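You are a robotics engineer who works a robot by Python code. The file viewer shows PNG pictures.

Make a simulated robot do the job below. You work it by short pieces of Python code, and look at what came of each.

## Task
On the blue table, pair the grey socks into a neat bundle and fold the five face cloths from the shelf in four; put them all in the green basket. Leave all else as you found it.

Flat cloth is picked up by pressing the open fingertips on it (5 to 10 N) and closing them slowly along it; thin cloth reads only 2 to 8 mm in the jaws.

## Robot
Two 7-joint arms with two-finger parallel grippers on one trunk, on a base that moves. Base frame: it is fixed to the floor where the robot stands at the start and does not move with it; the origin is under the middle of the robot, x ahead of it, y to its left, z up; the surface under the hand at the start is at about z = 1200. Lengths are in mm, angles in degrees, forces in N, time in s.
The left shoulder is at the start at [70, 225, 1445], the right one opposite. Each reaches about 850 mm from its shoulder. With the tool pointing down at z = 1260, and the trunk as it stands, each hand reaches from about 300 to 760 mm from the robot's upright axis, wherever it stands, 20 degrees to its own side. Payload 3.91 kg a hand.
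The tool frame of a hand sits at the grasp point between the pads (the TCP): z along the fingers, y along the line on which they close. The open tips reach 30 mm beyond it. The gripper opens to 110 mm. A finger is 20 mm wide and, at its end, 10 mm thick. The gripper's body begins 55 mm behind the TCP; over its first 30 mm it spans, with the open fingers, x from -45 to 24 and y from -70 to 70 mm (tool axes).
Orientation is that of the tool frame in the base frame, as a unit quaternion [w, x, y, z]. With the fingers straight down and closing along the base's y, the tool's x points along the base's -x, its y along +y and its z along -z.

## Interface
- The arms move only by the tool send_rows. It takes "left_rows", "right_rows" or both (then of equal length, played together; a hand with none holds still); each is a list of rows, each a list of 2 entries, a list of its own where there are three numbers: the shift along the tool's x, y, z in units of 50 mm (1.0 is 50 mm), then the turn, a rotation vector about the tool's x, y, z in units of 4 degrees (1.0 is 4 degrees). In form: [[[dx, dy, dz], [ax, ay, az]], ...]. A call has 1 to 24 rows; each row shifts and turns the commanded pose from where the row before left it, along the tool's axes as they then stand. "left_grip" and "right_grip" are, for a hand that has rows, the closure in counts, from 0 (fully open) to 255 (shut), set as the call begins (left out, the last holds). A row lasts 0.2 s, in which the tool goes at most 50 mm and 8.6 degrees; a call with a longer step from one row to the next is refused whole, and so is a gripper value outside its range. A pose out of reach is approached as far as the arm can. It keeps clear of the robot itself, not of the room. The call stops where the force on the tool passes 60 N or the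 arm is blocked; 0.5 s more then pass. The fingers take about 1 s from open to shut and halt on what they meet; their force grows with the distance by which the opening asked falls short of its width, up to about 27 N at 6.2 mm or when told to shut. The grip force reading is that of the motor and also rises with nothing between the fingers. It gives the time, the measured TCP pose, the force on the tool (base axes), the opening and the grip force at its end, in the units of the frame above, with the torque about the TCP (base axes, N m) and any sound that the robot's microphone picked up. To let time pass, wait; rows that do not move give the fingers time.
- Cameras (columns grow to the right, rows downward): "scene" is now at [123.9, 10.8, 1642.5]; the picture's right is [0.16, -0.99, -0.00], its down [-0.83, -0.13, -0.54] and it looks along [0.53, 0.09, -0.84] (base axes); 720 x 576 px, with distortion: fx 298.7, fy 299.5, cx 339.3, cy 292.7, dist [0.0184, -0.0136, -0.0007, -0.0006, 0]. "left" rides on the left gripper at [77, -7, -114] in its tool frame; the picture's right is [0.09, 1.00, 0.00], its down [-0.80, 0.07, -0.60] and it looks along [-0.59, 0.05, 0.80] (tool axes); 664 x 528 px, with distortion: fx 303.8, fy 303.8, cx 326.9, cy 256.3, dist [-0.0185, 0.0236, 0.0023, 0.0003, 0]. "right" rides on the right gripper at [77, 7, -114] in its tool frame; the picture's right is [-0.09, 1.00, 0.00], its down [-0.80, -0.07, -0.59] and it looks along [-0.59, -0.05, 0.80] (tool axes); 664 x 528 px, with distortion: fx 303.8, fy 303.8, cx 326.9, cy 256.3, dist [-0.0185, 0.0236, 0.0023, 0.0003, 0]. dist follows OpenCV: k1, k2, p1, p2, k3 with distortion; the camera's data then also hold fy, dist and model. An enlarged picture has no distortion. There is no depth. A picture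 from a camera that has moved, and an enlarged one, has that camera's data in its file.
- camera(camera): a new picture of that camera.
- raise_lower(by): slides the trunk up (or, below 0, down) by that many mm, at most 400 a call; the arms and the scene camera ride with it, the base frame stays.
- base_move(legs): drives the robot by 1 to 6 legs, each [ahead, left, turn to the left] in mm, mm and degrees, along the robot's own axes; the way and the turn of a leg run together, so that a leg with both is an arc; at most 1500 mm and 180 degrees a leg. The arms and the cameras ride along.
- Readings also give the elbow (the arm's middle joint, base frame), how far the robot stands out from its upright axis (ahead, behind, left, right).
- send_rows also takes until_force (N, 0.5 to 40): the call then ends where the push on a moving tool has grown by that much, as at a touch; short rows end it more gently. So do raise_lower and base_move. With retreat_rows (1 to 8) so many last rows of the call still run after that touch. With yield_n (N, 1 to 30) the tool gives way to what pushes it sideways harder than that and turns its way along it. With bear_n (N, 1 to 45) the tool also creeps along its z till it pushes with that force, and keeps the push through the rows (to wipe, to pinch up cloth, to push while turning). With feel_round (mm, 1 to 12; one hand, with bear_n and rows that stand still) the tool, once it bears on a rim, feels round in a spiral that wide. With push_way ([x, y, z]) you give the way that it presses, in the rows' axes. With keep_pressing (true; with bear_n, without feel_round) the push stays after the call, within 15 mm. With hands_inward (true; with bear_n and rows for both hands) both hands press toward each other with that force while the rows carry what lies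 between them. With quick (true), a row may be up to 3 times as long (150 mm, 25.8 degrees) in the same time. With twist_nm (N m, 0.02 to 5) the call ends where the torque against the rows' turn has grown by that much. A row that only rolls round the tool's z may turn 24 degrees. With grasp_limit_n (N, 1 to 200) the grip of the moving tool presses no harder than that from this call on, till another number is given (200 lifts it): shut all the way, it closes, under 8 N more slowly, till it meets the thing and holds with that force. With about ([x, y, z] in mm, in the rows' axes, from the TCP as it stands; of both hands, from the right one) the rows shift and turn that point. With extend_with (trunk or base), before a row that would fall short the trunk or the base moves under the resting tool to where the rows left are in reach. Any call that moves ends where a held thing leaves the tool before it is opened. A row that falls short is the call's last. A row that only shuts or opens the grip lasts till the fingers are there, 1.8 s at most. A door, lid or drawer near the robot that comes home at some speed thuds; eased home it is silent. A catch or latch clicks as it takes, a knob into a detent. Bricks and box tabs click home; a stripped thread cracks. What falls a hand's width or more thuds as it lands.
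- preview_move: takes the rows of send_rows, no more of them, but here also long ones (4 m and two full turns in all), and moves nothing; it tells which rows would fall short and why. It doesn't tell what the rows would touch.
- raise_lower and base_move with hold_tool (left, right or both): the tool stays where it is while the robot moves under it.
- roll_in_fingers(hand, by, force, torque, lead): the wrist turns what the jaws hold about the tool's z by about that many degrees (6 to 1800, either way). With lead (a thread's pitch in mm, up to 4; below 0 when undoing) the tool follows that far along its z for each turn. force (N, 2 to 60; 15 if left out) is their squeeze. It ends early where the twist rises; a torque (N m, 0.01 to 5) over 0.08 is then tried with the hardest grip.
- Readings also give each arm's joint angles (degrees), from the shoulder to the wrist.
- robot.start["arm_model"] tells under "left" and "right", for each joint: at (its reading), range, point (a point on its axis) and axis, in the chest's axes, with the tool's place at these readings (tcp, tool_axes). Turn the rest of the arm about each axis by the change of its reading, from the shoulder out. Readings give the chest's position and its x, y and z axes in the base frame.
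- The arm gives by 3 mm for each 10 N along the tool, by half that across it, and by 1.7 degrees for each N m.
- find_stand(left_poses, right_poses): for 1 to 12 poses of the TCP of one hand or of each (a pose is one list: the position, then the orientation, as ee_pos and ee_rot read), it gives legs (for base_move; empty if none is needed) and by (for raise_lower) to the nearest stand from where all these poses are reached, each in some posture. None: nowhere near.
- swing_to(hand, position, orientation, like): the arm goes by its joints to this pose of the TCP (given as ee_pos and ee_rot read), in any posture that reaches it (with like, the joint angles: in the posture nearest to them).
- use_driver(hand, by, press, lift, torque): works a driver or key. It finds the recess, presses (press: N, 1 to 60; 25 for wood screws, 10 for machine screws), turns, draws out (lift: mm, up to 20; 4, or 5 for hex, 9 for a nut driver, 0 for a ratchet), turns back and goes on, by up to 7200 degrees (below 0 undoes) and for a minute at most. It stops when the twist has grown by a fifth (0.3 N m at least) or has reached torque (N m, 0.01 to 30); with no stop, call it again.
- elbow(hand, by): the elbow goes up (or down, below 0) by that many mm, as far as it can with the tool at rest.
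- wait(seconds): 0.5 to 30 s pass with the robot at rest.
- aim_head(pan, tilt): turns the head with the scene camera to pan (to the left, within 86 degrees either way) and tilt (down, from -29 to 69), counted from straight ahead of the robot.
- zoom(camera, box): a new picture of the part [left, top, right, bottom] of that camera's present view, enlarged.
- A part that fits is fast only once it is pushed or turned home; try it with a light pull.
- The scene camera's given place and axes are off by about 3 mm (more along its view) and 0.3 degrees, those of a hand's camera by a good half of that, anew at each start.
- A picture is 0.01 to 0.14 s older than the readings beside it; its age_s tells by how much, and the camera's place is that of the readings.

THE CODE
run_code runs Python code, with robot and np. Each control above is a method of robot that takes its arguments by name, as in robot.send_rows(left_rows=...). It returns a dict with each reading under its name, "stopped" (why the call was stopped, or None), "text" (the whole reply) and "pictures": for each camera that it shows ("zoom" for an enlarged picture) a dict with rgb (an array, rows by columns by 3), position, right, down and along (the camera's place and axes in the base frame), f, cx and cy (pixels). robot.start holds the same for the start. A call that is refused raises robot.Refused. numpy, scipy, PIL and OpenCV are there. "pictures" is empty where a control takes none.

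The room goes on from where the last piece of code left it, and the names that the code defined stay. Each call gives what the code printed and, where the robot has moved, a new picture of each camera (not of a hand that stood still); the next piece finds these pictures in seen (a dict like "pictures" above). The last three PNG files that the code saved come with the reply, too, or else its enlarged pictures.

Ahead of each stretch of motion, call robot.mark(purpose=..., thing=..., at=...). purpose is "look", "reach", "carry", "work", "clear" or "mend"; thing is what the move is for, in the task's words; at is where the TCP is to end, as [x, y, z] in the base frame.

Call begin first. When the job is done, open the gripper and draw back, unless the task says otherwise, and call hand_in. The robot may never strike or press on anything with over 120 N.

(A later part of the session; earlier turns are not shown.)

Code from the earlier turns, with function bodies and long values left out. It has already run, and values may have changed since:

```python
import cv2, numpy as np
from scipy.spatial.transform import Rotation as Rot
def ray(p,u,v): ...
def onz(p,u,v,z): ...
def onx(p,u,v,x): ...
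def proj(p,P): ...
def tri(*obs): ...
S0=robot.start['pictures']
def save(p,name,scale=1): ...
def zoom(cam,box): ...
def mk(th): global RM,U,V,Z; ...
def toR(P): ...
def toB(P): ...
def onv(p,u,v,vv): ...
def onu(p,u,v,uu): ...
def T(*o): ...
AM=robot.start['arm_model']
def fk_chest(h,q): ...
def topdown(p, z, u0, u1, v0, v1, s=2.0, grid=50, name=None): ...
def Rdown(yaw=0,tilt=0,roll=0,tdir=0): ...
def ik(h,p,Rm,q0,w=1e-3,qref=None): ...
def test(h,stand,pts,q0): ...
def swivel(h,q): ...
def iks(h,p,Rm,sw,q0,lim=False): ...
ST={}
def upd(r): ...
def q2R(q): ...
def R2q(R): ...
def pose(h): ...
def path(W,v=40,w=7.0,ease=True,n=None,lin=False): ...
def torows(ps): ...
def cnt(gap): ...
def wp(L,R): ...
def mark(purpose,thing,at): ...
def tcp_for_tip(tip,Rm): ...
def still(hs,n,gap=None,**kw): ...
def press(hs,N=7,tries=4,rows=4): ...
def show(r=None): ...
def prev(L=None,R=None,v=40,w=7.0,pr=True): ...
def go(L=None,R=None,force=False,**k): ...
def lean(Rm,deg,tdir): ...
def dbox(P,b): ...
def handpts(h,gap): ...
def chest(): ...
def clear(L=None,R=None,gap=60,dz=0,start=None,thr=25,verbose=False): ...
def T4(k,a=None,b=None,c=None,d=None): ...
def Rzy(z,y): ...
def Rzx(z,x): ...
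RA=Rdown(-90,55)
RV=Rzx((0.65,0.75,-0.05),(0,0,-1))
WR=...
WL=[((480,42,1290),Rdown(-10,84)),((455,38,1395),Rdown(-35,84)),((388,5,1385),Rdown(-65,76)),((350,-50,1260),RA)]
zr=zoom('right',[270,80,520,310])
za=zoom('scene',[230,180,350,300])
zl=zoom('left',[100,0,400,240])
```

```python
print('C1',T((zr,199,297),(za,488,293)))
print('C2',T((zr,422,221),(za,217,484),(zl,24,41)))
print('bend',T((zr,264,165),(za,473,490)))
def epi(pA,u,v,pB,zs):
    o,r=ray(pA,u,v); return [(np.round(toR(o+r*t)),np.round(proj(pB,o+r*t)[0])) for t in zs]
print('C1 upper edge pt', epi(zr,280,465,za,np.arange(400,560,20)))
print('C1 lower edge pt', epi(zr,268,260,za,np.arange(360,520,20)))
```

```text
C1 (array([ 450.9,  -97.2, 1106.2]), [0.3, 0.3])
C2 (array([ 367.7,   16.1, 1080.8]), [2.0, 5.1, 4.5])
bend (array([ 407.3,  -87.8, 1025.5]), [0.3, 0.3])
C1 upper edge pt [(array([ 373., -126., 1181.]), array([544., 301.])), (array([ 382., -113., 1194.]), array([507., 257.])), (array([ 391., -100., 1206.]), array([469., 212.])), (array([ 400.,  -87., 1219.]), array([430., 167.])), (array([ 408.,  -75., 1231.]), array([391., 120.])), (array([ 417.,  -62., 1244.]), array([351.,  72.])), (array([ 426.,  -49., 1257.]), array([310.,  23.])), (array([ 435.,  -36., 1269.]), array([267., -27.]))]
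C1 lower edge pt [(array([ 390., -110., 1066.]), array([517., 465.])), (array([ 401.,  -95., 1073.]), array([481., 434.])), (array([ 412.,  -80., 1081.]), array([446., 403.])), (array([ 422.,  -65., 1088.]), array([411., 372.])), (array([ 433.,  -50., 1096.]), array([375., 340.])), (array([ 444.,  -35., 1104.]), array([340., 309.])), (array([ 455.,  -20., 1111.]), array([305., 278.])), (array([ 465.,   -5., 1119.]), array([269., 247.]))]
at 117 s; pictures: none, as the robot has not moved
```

```python
def Rz(d): return Rot.from_euler('z',d,degrees=True).as_matrix()
def azv(az,pitch=0): return np.array([np.cos(np.radians(az))*np.cos(np.radians(pitch)),np.sin(np.radians(az))*np.cos(np.radians(pitch)),np.sin(np.radians(pitch))])
WL=[((360,-40,1240),Rz(-75)@RA)]
RV=Rzx(azv(70,-3),(0,0,-1))
WR=[((305,-250,1070),RV)]
clear(L=WL,R=WR,gap=44)
mark('reach','teal face cloth, second corner',(341,-150,1086))
r=go(L=WL,R=WR,gr=56,v=25,w=5.5)
zr=zoom('right',[180,60,480,300]); za=zoom('scene',[270,190,410,330])
```

```text
left ikerr 73.4 N 12 j4min 130 j4max 141 j6min -115 end [  16.  -23.   -7.  130.   34. -115. -172.] {}
right ikerr 0.0 N 12 j4min 112 j4max 114 j6min 26 end [  4.  65. -40. 113. -10.  32.  42.] {}
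PREVIEW: left hand would fall short: row 7, 8, 9, 10, 11 (row 7: the arm would meet the robot's body; short by 2.0 mm and 4.0 degrees; another posture of the arm reaches the last pose; with extend_with the robot looks for a place from which the rows are in reach)
Traceback (most recent call last):
  File "code60", line 9, in <module>
    r=go(L=WL,R=WR,gr=56,v=25,w=5.5)
  File "code34", line 18, in go
    if not force and not prev(L,R): raise Exception('not in reach')
                                    ^^^^^^^^^^^^^^^^^^^^^^^^^^^^^^^
Exception: not in reach
at 117 s; pictures: scene
```

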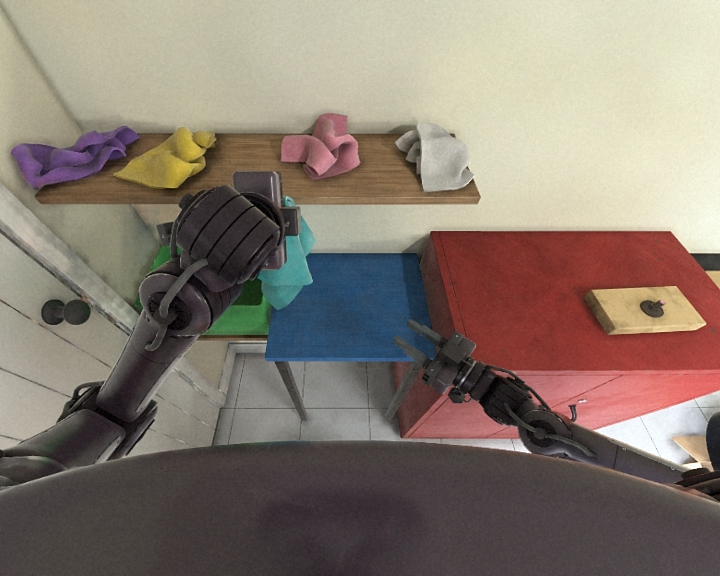

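```python
def feas(h,P,Rm,dz=0,sws=range(-10,121,10)):
    c=chest()+[0,0,dz]; rng=np.array(AM[h]['range']); out=[]
    for sw in sws:
        best=None
        for j5 in(-50,0,50):
          for j7 in (-100,0,100):
            q0=np.array([10,sw*.6,-sw*.8,100,j5,-40,j7],float)
            q,e=iks(h,np.array(P)-c,Rm,sw,q0); q=(q+180)%360-180
            if e<1 and (q>rng[:,0]).all() and (q<rng[:,1]).all(): best=q;break
          if best is not None: break
        if best is not None: out.append((sw,best.round(0).astype(int).tolist()))
    return out
for rot,z,tl in((-50,1200,60),(-60,1180,60),(-60,1200,68),(-75,1180,65),(-45,1240,55)):
    WL=[((370,-45,z),Rz(rot)@Rdown(-90,tl))]
    print(rot,z,tl,prev(L=WL,pr=False),feas('left',*WL[0],sws=(0,20,40,60,80)))
```

```text
-50 1200 60 False [(40, [21, 35, -4, 127, -76, -22, -17]), (60, [26, 53, -18, 128, -58, -15, -12]), (80, [49, 70, -49, 130, -39, -9, -5])]
-60 1180 60 False [(40, [21, 35, -4, 120, -77, -12, -28]), (60, [26, 53, -19, 122, -58, -4, -22]), (80, [49, 69, -51, 124, -39, 2, -14])]
-60 1200 68 False [(40, [16, 37, -1, 122, -69, -7, -31]), (60, [20, 56, -16, 124, -49, 1, -24]), (80, [43, 72, -48, 125, -29, 6, -16])]
-75 1180 65 False [(40, [25, 35, -6, 109, -81, 4, -42]), (60, [30, 52, -22, 112, -61, 14, -35]), (80, [52, 67, -55, 115, -39, 21, -26])]
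-45 1240 55 True [(60, [42, 49, -21, 129, -74, -19, 5]), (80, [63, 65, -49, 130, -56, -12, 11])]
at 122 s; pictures: scene
```

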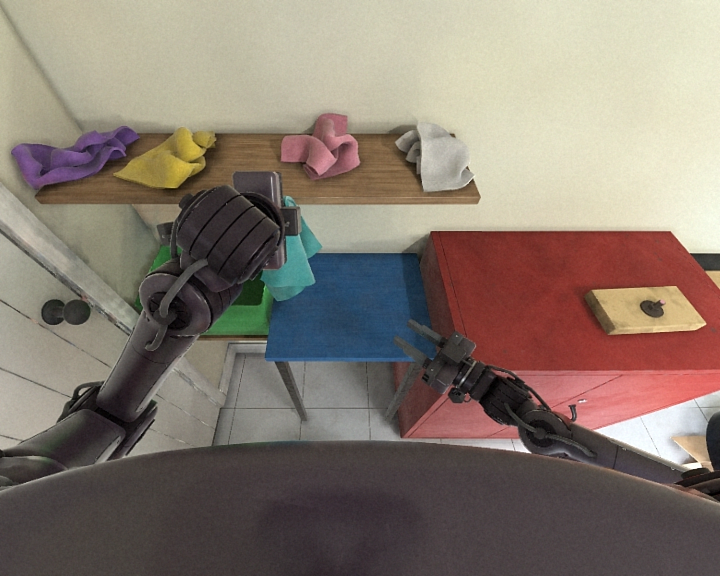

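```python
for mid in ([((385,-45,1215),Rz(-8)@Rdown(-90,70))],[((390,-30,1200),Rz(0)@Rdown(-90,72))]):
  for rot,z,tl in((-60,1200,70),(-60,1220,72),(-70,1210,72)):
    WL=mid+[((370,-45,z),Rz(rot)@Rdown(-90,tl))]
    print(rot,z,tl,prev(L=WL,pr=True))
WL=[((385,-45,1215),Rz(-8)@Rdown(-90,70)),((370,-45,1210),Rz(-62)@Rdown(-90,70))]
clear(L=WL,gap=4)
```

```text
-60 1200 70 True
-60 1220 72 True
-70 1210 72 True
-60 1200 70 True
-60 1220 72 True
-70 1210 72 True
left ikerr 0.1 N 12 j4min 124 j4max 139 j6min -104 end [ 30.  67. -31. 124. -35.   8. -20.] {('fore', 'lwall'): (12, 11), ('upper', 'lwall'): (15, 11)}
at 124 s; pictures: scene
```

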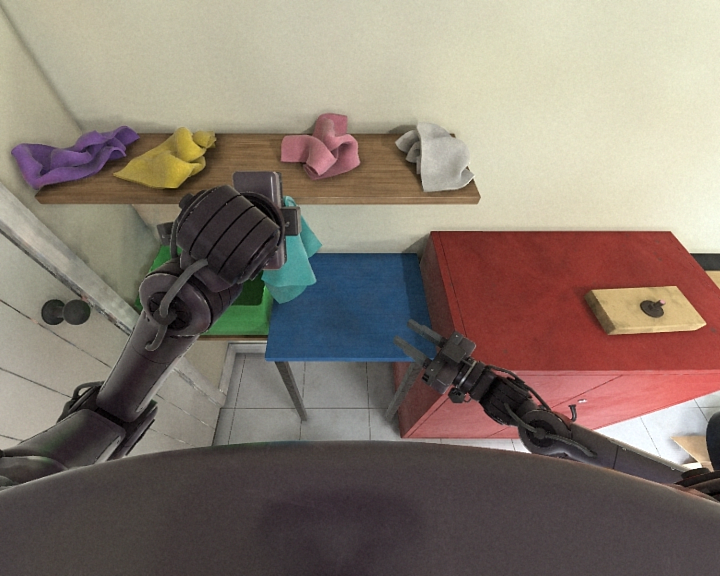

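```python
print('door at floor',toR(onz(S0['left'],428,5,0)),toR(onz(S0['left'],395,100,0)))
mark('reach','teal face cloth, second corner',(375,-190,1070))
r=upd(robot.base_move(legs=[[0,-35,0]])); print(chest())
WL=[((385,-75,1220),Rz(-8)@Rdown(-90,70)),((365,-70,1215),Rz(-60)@Rdown(-90,68))]
RV=Rzx(azv(78,-3),(0,0,-1))
WR=[((290,-325,1020),Rzx(azv(58,-3),(0,0,-1))),((345,-300,1050),RV)]
clear(L=WL,R=WR,gap=44)
r=go(L=WL,R=WR,gr=56,v=22,w=4.5)
def views(zs,names='abc'):
    for z,n in zip(zs,names): save(z,n+'.png')
zr=zoom('right',[180,60,480,300]); za=zoom('scene',[270,190,410,330])
```

```text
door at floor [117.2 455.8   0. ] [366.5 448.    0. ]
[-112.  -183.9 1350.7]
left ikerr 0.1 N 11 j4min 126 j4max 139 j6min -105 end [ 23.  65. -20. 126. -42.   5. -19.] {}
right ikerr 0.0 N 11 j4min 98 j4max 113 j6min 26 end [ 21.  59. -50.  98. -21.  43.  39.] {}
t 130.6 stopped: None | sound: []
  left [ 365.   -68.6 1214.4] z [0.46, -0.8, -0.37] y [0.19, -0.32, 0.93] F [-0.4  1.1 -1.4] gap 3.1 gf 27.4 q [16, 42, -1, 125, -66, -3, -26] elb [  32.  247. 1144.]
  right [ 345.3 -298.1 1050.7] z [0.21, 0.98, -0.05] y [-0.98, 0.21, 0.0] F [-4.8  1.2  0. ] gap 56.1 gf 0.1 q [20, 60, -48, 99, -22, 43, 39] elb [  23. -656. 1201.]
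at 131 s; pictures: scene, right, left, 203_zoom.png, 204_zoom.png
```

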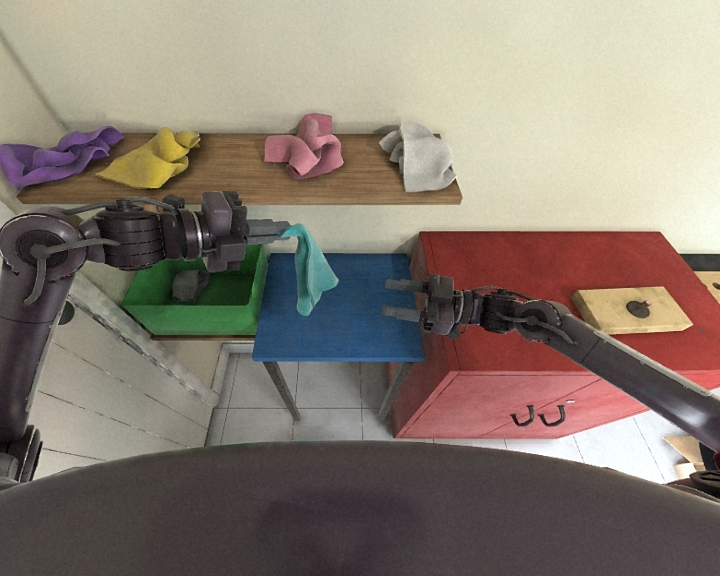

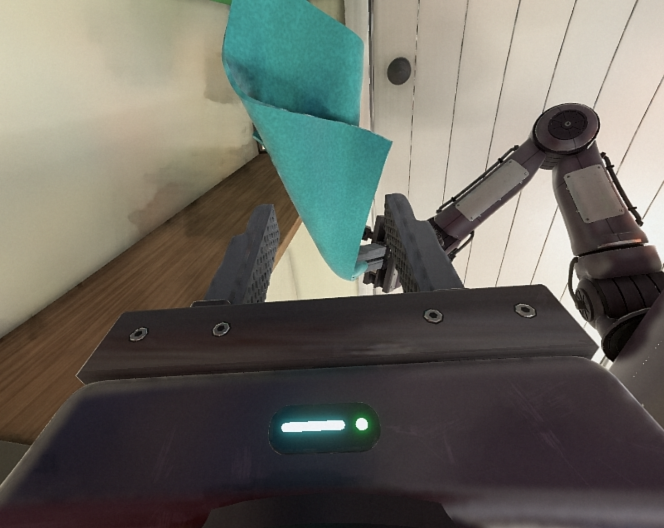

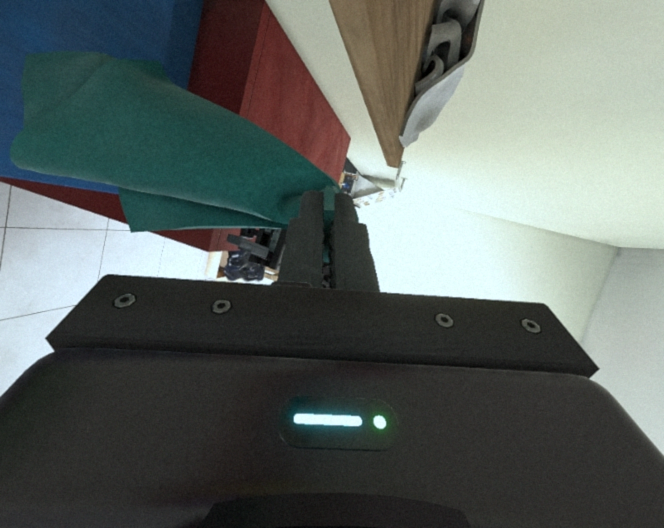

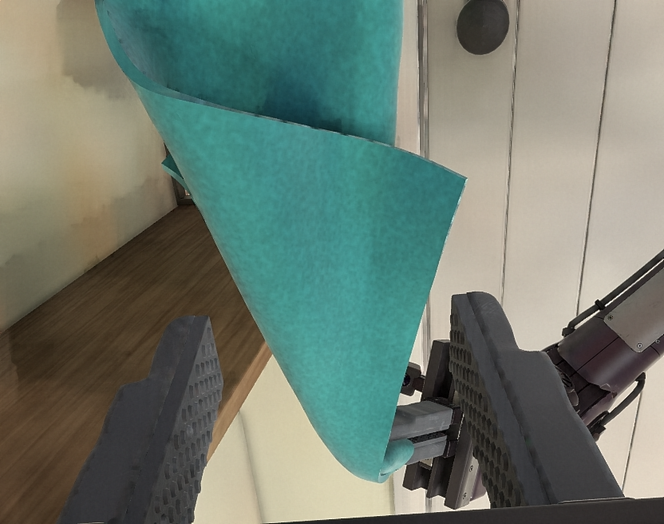

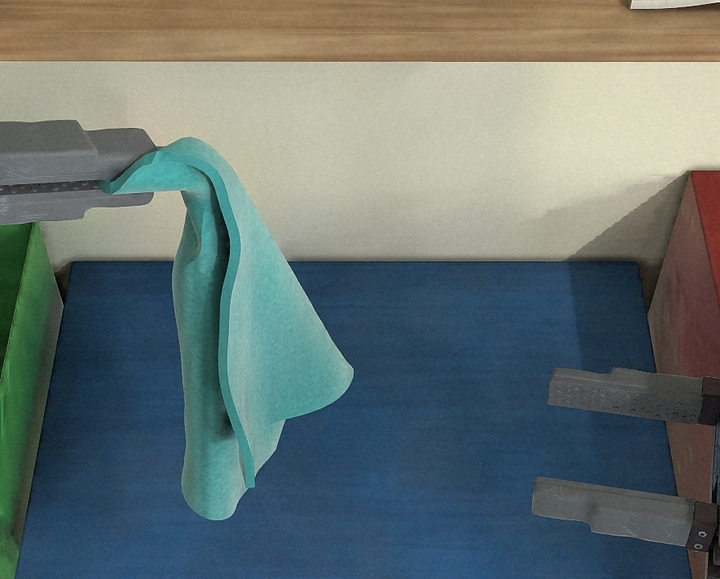

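```python
print('C1',T((zr,466,179),(za,251,487)),'bend',T((zr,100,30),(za,352,378)))
def strip(cam,box,n=6,dt=0.5,name='a.png',w=330):
    ims=[]
    for i in range(n):
        z=zoom(cam,box); im=cv2.resize(np.array(z['rgb'],np.uint8),(w,int(w*z['rgb'].shape[0]/z['rgb'].shape[1])),interpolation=cv2.INTER_AREA); ims.append(im)
        if i<n-1: upd(robot.wait(seconds=dt))
    rows=[np.hstack(ims[i:i+3]) for i in range(0,n,3)]
    save(np.vstack(rows),name)
strip('scene',[270,210,370,330],6,0.5)
print(ST['t'])
```

```text
C1 (array([ 324.1, -128.2, 1048.2]), [1.5, 1.5]) bend (array([ 442.3, -176. ,  982.1]), [1.0, 1.0])
135.0
at 135 s; pictures: scene, a.png
```

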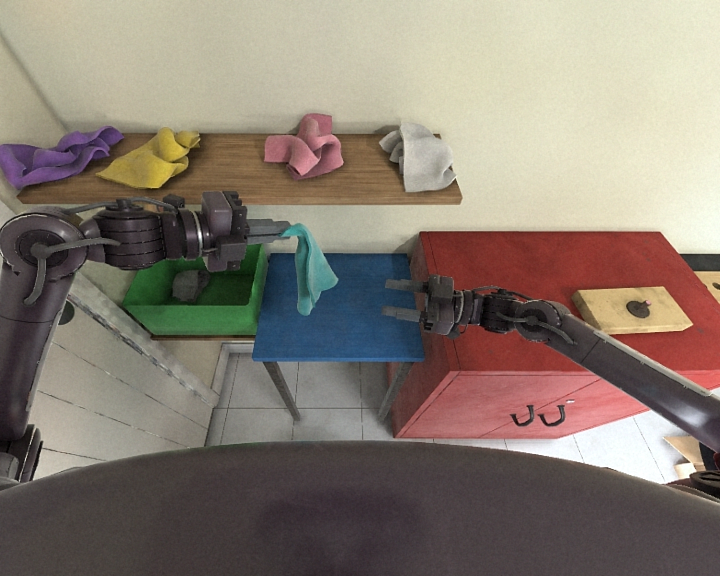

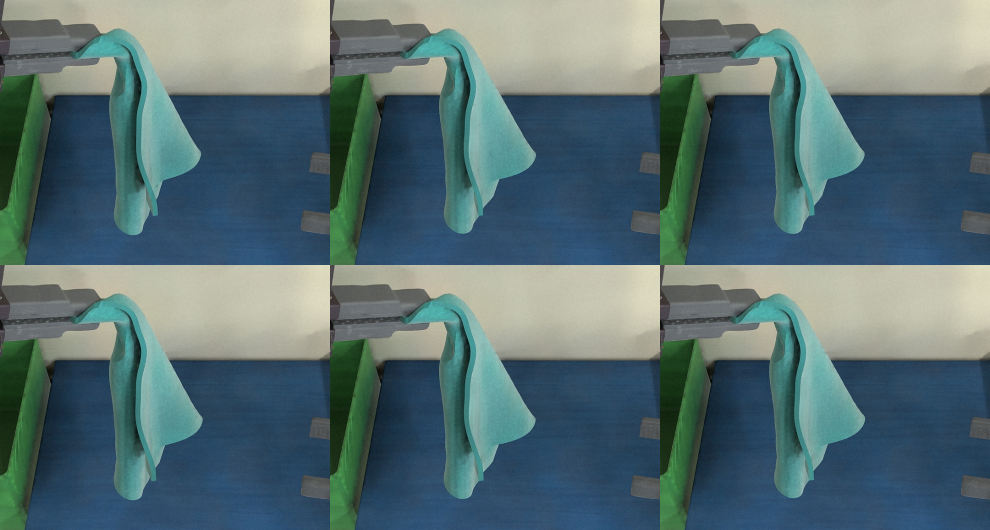

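```python
zr=zoom('right',[200,40,440,230]); za=zoom('scene',[285,255,365,325])
def drawepi(zA,pts,zB,name,t0=60,t1=700):
    a=np.array(zA['rgb'],np.uint8).copy();b=np.array(zB['rgb'],np.uint8).copy()
    cols=[(255,0,0),(255,255,0),(255,0,255),(0,0,255),(255,128,0),(255,255,255),(0,255,0)]
    for (u,v),c in zip(pts,cols):
        cv2.circle(a,(int(u),int(v)),4,c,1,cv2.LINE_AA)
        o,r=ray(zA,u,v);P=o+np.linspace(t0,t1,200)[:,None]*r
        ok=((P-np.array(zB['position']))@np.array(zB['along']))>30
        q=proj(zB,P[ok]); q=q[(np.abs(q)<3000).all(1)]
        cv2.polylines(b,[q.round().astype(np.int32)],False,c,1,cv2.LINE_AA)
    save(a,name+'1.png');save(b,name+'2.png')
drawepi(zr,[(532,279),(470,250),(400,226),(300,205),(505,350),(480,440)],za,'e')
```

```text
at 135 s; pictures: e1.png, e2.png
```

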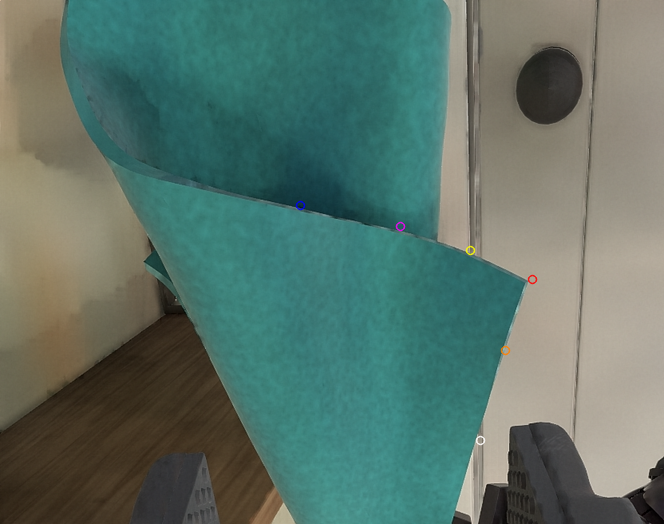

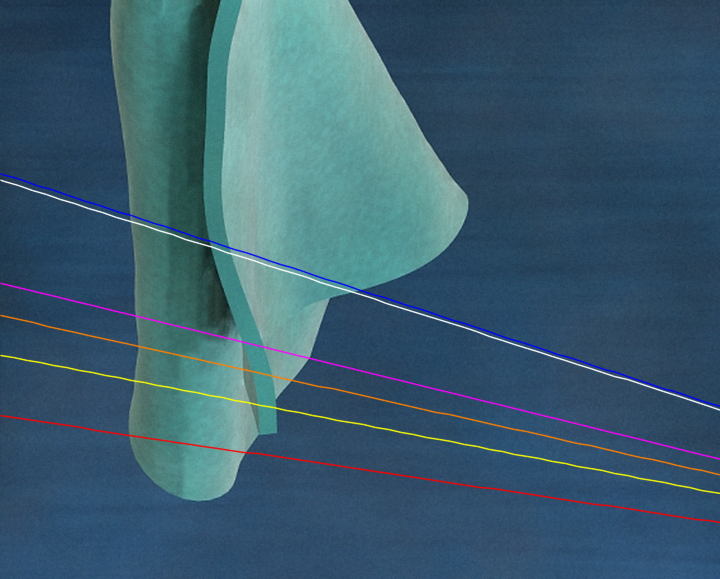

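```python
C=T((zr,527,283),(za,268,433))[0];print(C)
Rg=Rzx(azv(12,-5),(0,0,-1))
WR=[((285,-235,1055),Rzx(azv(45,-5),(0,0,-1))),((262,-160,1058),Rzx(azv(20,-5),(0,0,-1))),(C+[0,0,6]-48*Rg[:,2],Rg)]
clear(R=WR,gap=44)
r=go(R=WR,gr=40,v=25,w=6)
zr=zoom('right',[200,40,460,250]); za=zoom('scene',[275,255,375,355])
```

```text
[ 324.5 -128.6 1049. ]
right ikerr 0.0 N 11 j4min 98 j4max 126 j6min -6 end [-21.   7. -57. 115.  44.  -1. -14.] {}
t 138.8 stopped: None | sound: []
  left [ 365.   -67.6 1214.3] z [0.46, -0.8, -0.37] y [0.19, -0.32, 0.93] F [-0.6  1.2 -1.5] gap 3.1 gf 27.5 q [16, 42, -1, 125, -66, -3, -26] elb [  34.  247. 1143.]
  right [ 278.2 -137.9 1058.5] z [0.98, 0.2, -0.09] y [-0.21, 0.98, -0.01] F [-1.1  0.9 -0.3] gap 40.1 gf 0.1 q [-17, 10, -61, 114, 50, -2, -13] elb [-123. -441. 1062.]
at 139 s; pictures: scene, right, 222_zoom.png, 223_zoom.png
```

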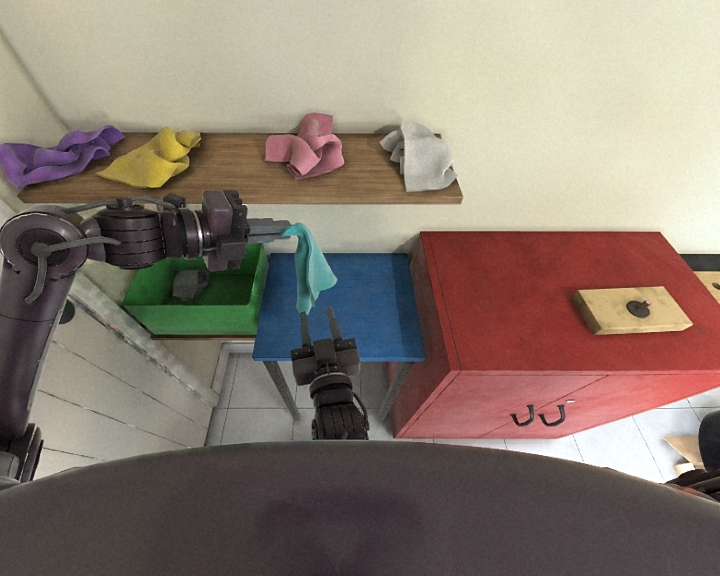

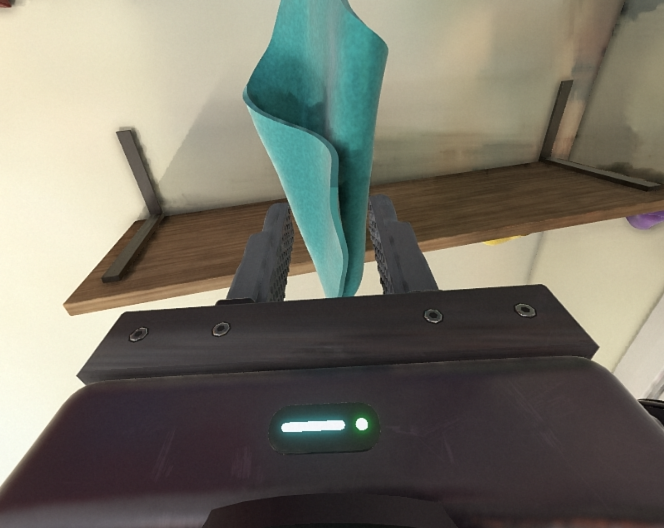

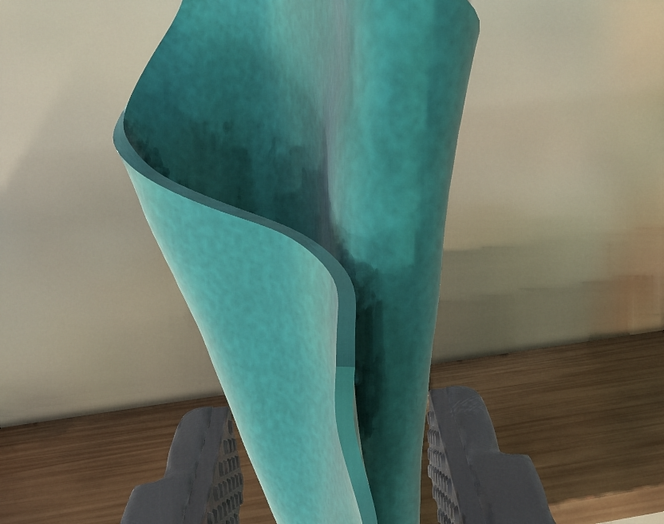

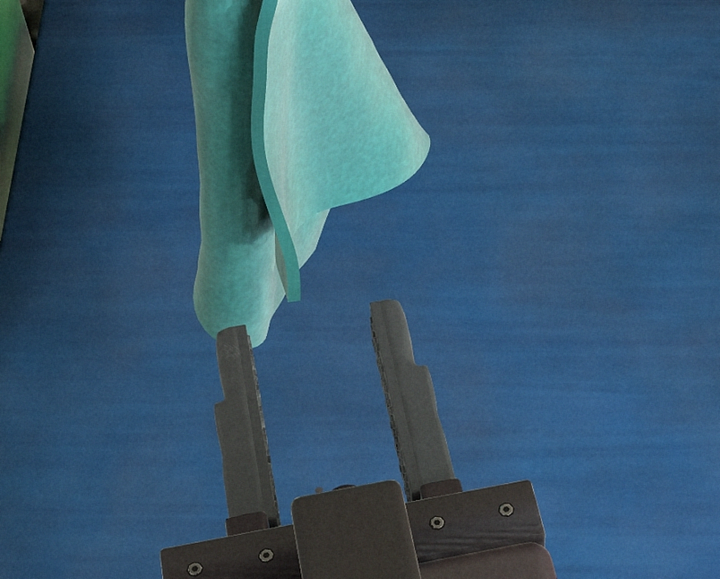

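```python
C=T((zr,345,367),(za,294,301))[0];print(C)
r=go(R=[(C+[0,-1,6]-3*Rg[:,2],Rg)],gr=26,v=15,quiet=True)
r=still(['right'],3,gap=0); show(r)
zr=zoom('right',[200,60,460,300]); za=zoom('scene',[265,215,385,335])
```

```text
[ 326.  -125.  1048.6]
t 141.9 stopped: None | sound: []
  left [ 364.9  -67.5 1214.4] z [0.46, -0.8, -0.37] y [0.19, -0.32, 0.93] F [-0.6  1.3 -1.4] gap 3.1 gf 27.0 q [16, 42, -1, 125, -66, -3, -26] elb [  34.  247. 1143.]
  right [ 323.8 -126.4 1054.2] z [0.98, 0.2, -0.08] y [-0.2, 0.98, 0.0] F [-1.8  1.5 -0.3] gap 3.1 gf 26.9 q [-11, 6, -57, 108, 46, -5, -9] elb [ -94. -420. 1054.]
at 142 s; pictures: scene, right, 228_zoom.png, 229_zoom.png
```

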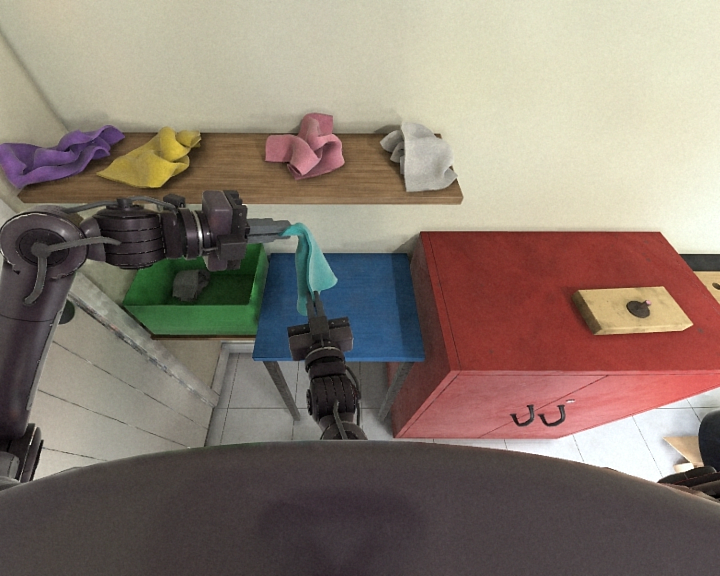

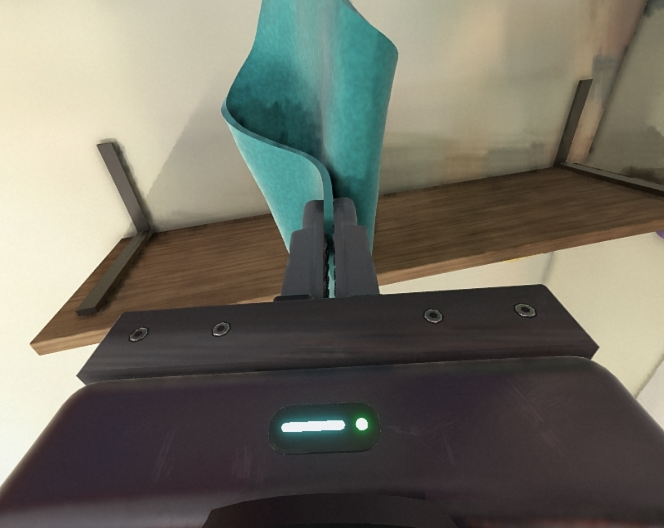

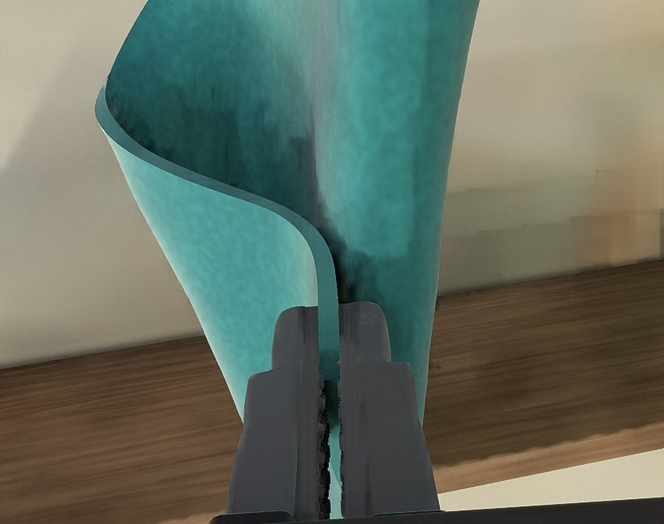

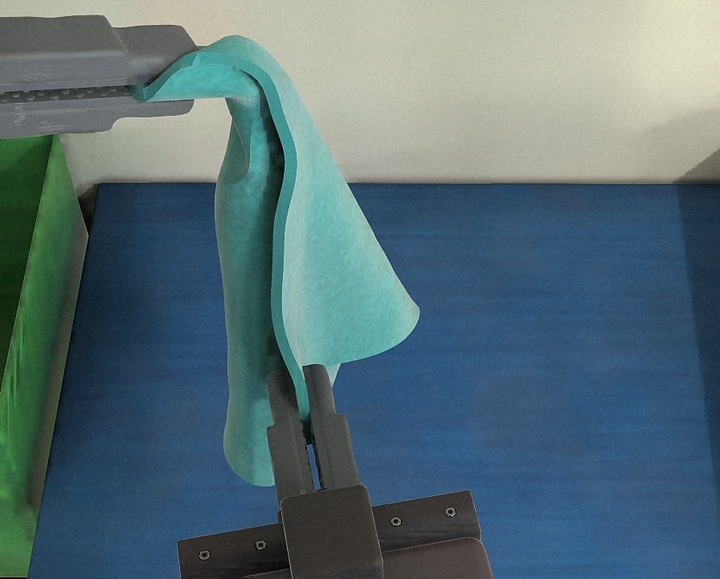

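```python
def Rhold(h,phi,a=10,cam='out'):
    e2=np.array([np.sin(np.radians(phi)),0,-np.cos(np.radians(phi))]); e1=np.array([0,-1.,0]) if h=='left' else np.array([0,1.,0])
    ca,sa=np.cos(np.radians(a)),np.sin(np.radians(a))
    z=ca*e2+sa*e1; x=ca*e1-sa*e2
    return Rzx(z,-x if cam=='out' else x)
VC=-172
WL=[((335,-60,1150),Rhold('left',68,22)),((300,VC+112,1090),Rhold('left',48,5))]
WR=[((315,-215,1065),Rzx(azv(14,-22),(0,-.7,-.7))),((300,VC-112,1090),Rhold('right',48,15))]
clear(L=WL,R=WR,gap=4)
mark('work','spread the teal face cloth',(300,VC+112,1090))
r=go(L=WL,R=WR,v=30,w=7)
za=zoom('scene',[240,240,440,400])
```

```text
left ikerr 0.0 N 14 j4min 124 j4max 143 j6min -76 end [  6.  50. -45. 141.   8. -76. -36.] {}
right ikerr 0.0 N 14 j4min 108 j4max 142 j6min -67 end [-24.   8. -15. 142.  -8. -67. -71.] {}
t 146.2 stopped: None | sound: []
  left [ 300.6  -59.9 1090. ] z [0.74, -0.09, -0.67] y [0.67, -0.01, 0.74] F [ 0.9  1.3 -1.8] gap 3.1 gf 26.9 q [13, 47, -62, 141, 50, -76, -70] elb [  11.  252. 1142.]
  right [ 299.5 -284.3 1090.7] z [0.72, 0.26, -0.65] y [-0.67, -0.0, -0.74] F [0.1 1.4 0. ] gap 3.1 gf 26.8 q [-13, 31, -16, 142, -28, -65, -28] elb [ -86. -556. 1095.]
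at 146 s; pictures: scene, right, left, 233_zoom.png
```

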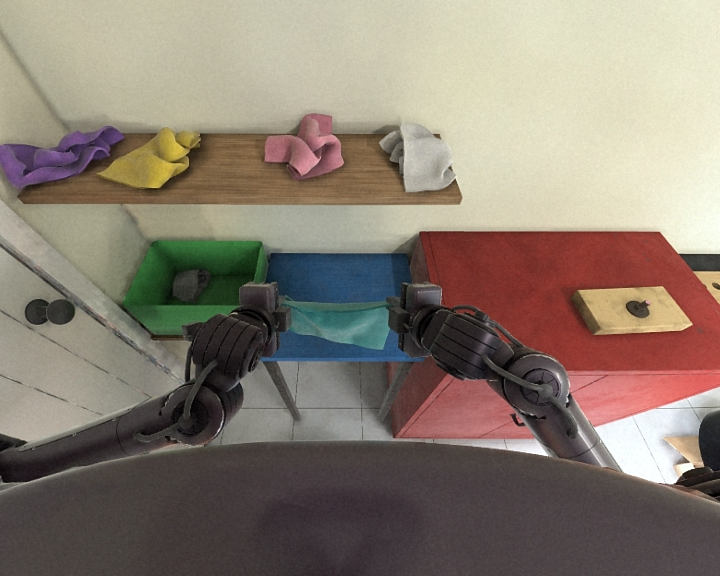

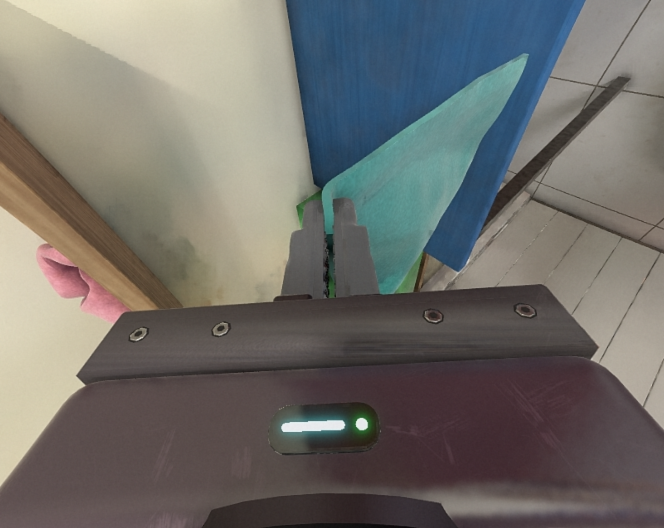

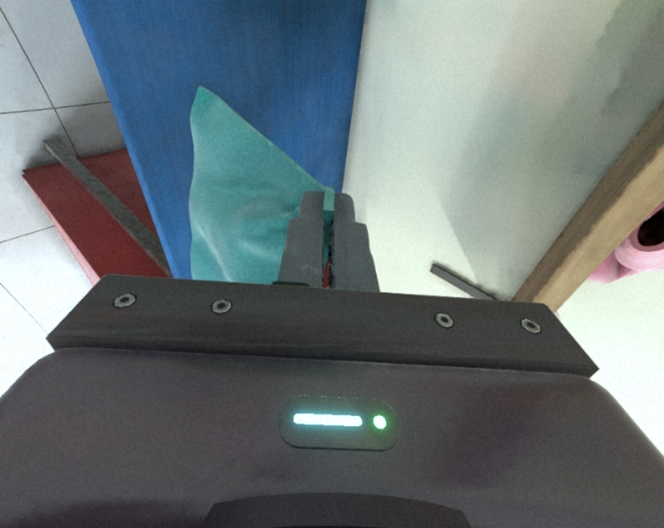

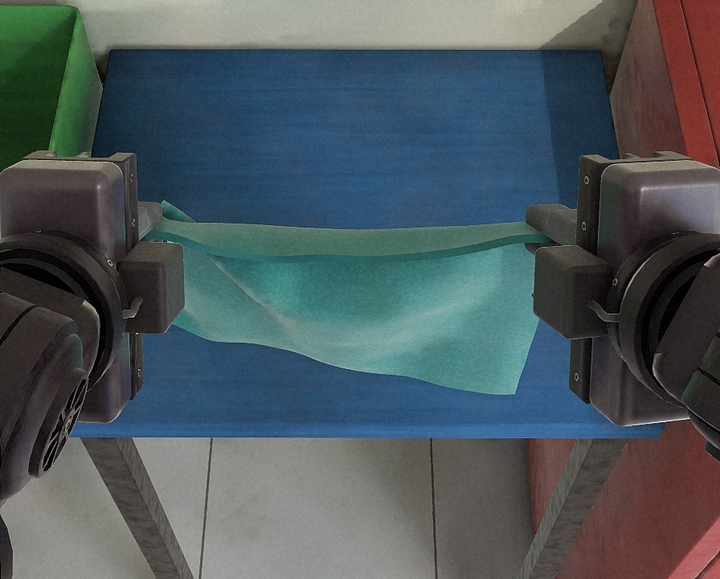

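```python
print('right-bottom',T((seen['right'],528,55),(za,516,394)))
HW=114
def both(u,z,phi,hw=None,aL=5,aR=15,camL='out',camR='out',vc=None):
    hw=HW if hw is None else hw; vc=VC if vc is None else vc
    return ((u,vc+hw,z),Rhold('left',phi,aL,camL)),((u,vc-hw,z),Rhold('right',phi,aR,camR))
pts=[both(252,1045,40),both(245,950,30),both(320,905,28),both(430,862,30),both(528,846,35)]
WL=[p[0] for p in pts];WR=[p[1] for p in pts]
clear(L=WL,R=WR,gap=4); print(prev(L=WL,R=WR))
```

```text
right-bottom (array([ 322.4, -289.5,  856.5]), [1.9, 1.9])
left ikerr 0.1 N 17 j4min 61 j4max 143 j6min -76 end [ 22.   4. -21.  61.  -6. -45. -64.] {('fing', 'table'): (14, 16)}
right ikerr 0.0 N 17 j4min 58 j4max 143 j6min -65 end [ 24.   7. -20.  58. -21. -38. -54.] {('fing', 'table'): (13, 16)}
True
at 147 s; pictures: scene
```

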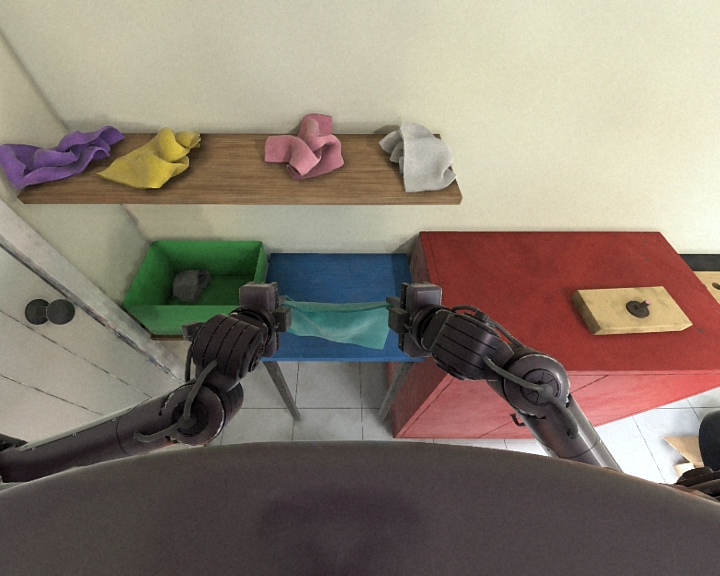

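```python
mark('work','lay the teal face cloth flat on the blue table',(528,VC+HW,846))
r=go(L=WL,R=WR,v=28)
za=zoom('scene',[240,240,440,400])
topdown(za,804,290,620,-380,40,s=2.5,name='td.png');save(za,'a.png')
```

```text
t 152.3 stopped: None | sound: []
  left [528.3 -58.  846.4] z [0.57, -0.08, -0.82] y [0.82, -0.0, 0.57] F [-0.3  1.1 -0.9] gap 3.1 gf 27.3 q [20, 1, -17, 63, -2, -46, -72] elb [  73.   46. 1074.]
  right [ 528.1 -283.9  845.5] z [0.55, 0.26, -0.79] y [-0.82, 0.0, -0.57] F [-1.2  1.4  0.5] gap 3.1 gf 26.9 q [30, 17, -40, 60, -25, -32, -31] elb [ 115. -481. 1107.]
at 152 s; pictures: scene, right, left, td.png, a.png
```

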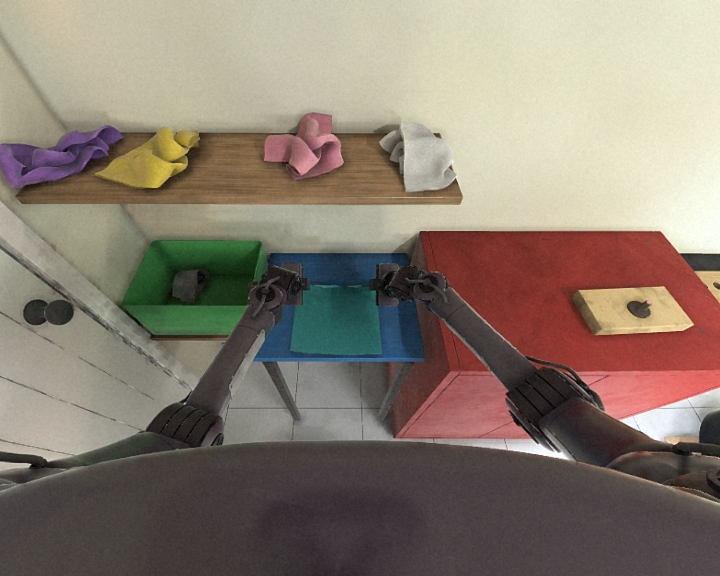

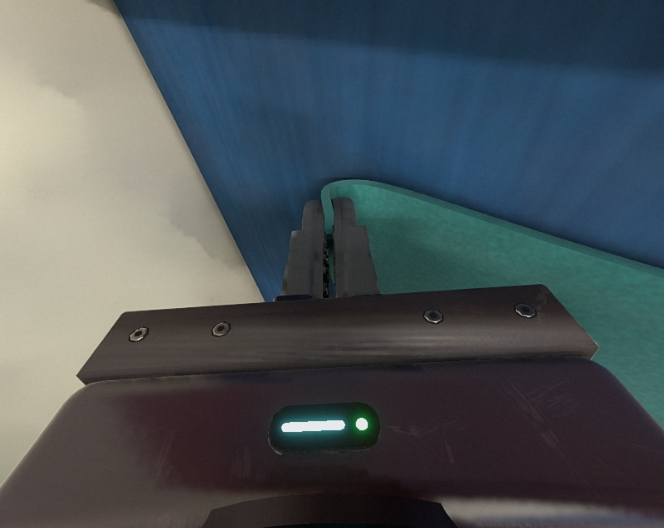

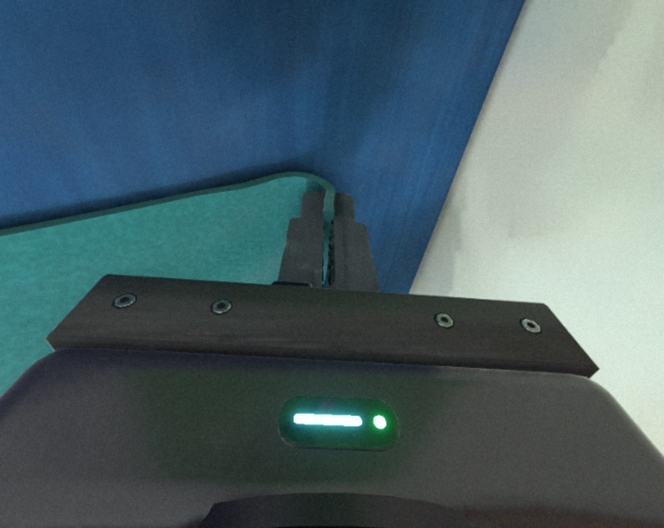

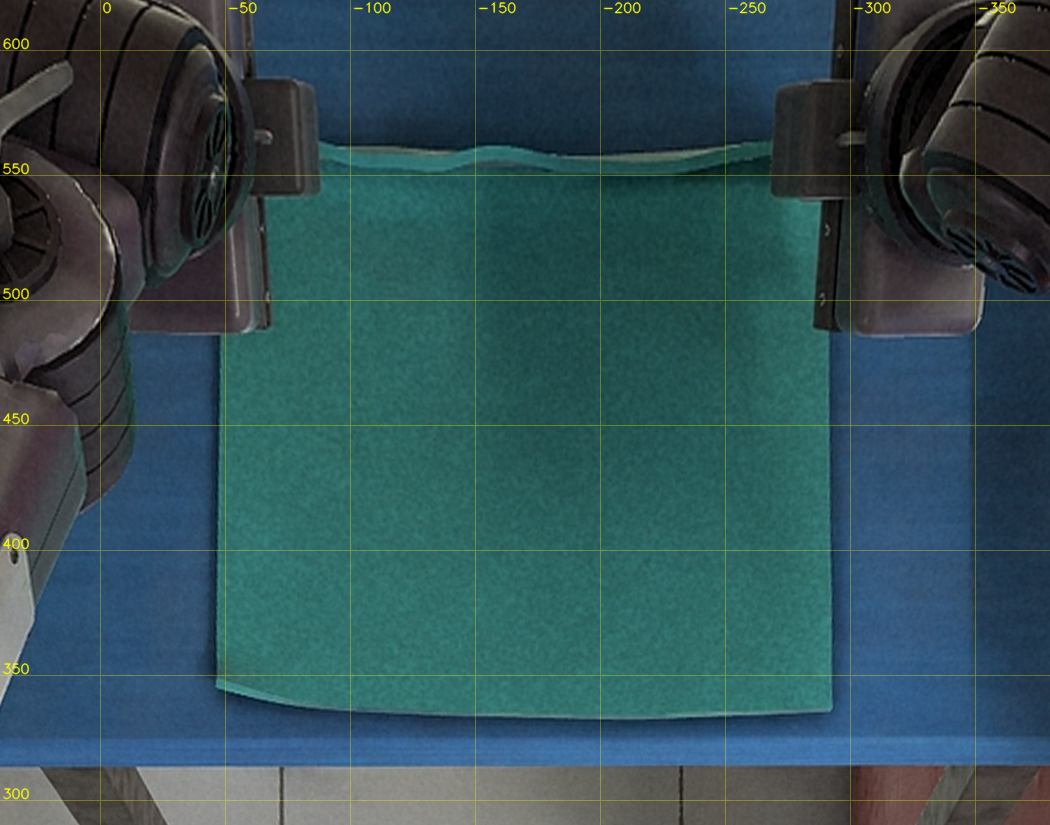

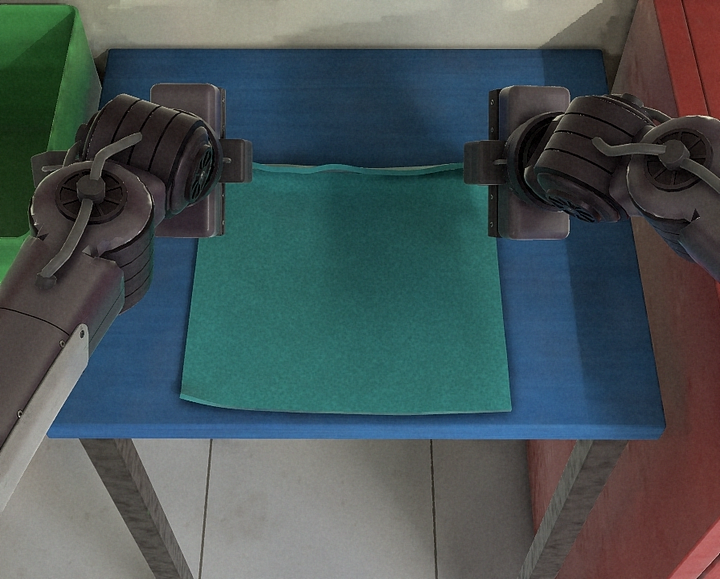

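```python
pts=[both(500,885,35),both(447,914,38),both(385,888,42),both(340,840,48)]
WL=[p[0] for p in pts];WR=[p[1] for p in pts]
clear(L=WL,R=WR,gap=4)
mark('work','fold the teal face cloth in half',(340,VC+HW,840))
r=go(L=WL,R=WR,v=22)
za=zoom('scene',[260,270,420,398])
topdown(za,808,290,520,-340,0,s=3,name='td.png');save(za,'a.png')
```

```text
left ikerr 0.0 N 10 j4min 62 j4max 102 j6min -57 end [-17.  14. -28.  98.  17. -31. -75.] {('fing', 'table'): (11, 9)}
right ikerr 0.0 N 10 j4min 58 j4max 101 j6min -44 end [  0.  36. -52.  98.  13. -29. -42.] {('fing', 'table'): (10, 9), ('cam', 'cab'): (20, 9)}
t 155.3 stopped: None | sound: []
  left [339.6 -58.6 840.2] z [0.74, -0.09, -0.67] y [0.67, -0.0, 0.74] F [ 0.5  0.2 -1.8] gap 3.1 gf 27.3 q [-16, 15, -29, 98, 17, -32, -74] elb [-110.  113. 1065.]
  right [ 339.7 -287.6  840.1] z [0.71, 0.26, -0.65] y [-0.67, -0.0, -0.74] F [0.3 2.2 1.7] gap 3.1 gf 26.6 q [1, 37, -52, 98, 13, -29, -41] elb [ -30. -574. 1103.]
at 155 s; pictures: scene, right, left, td.png, a.png
```

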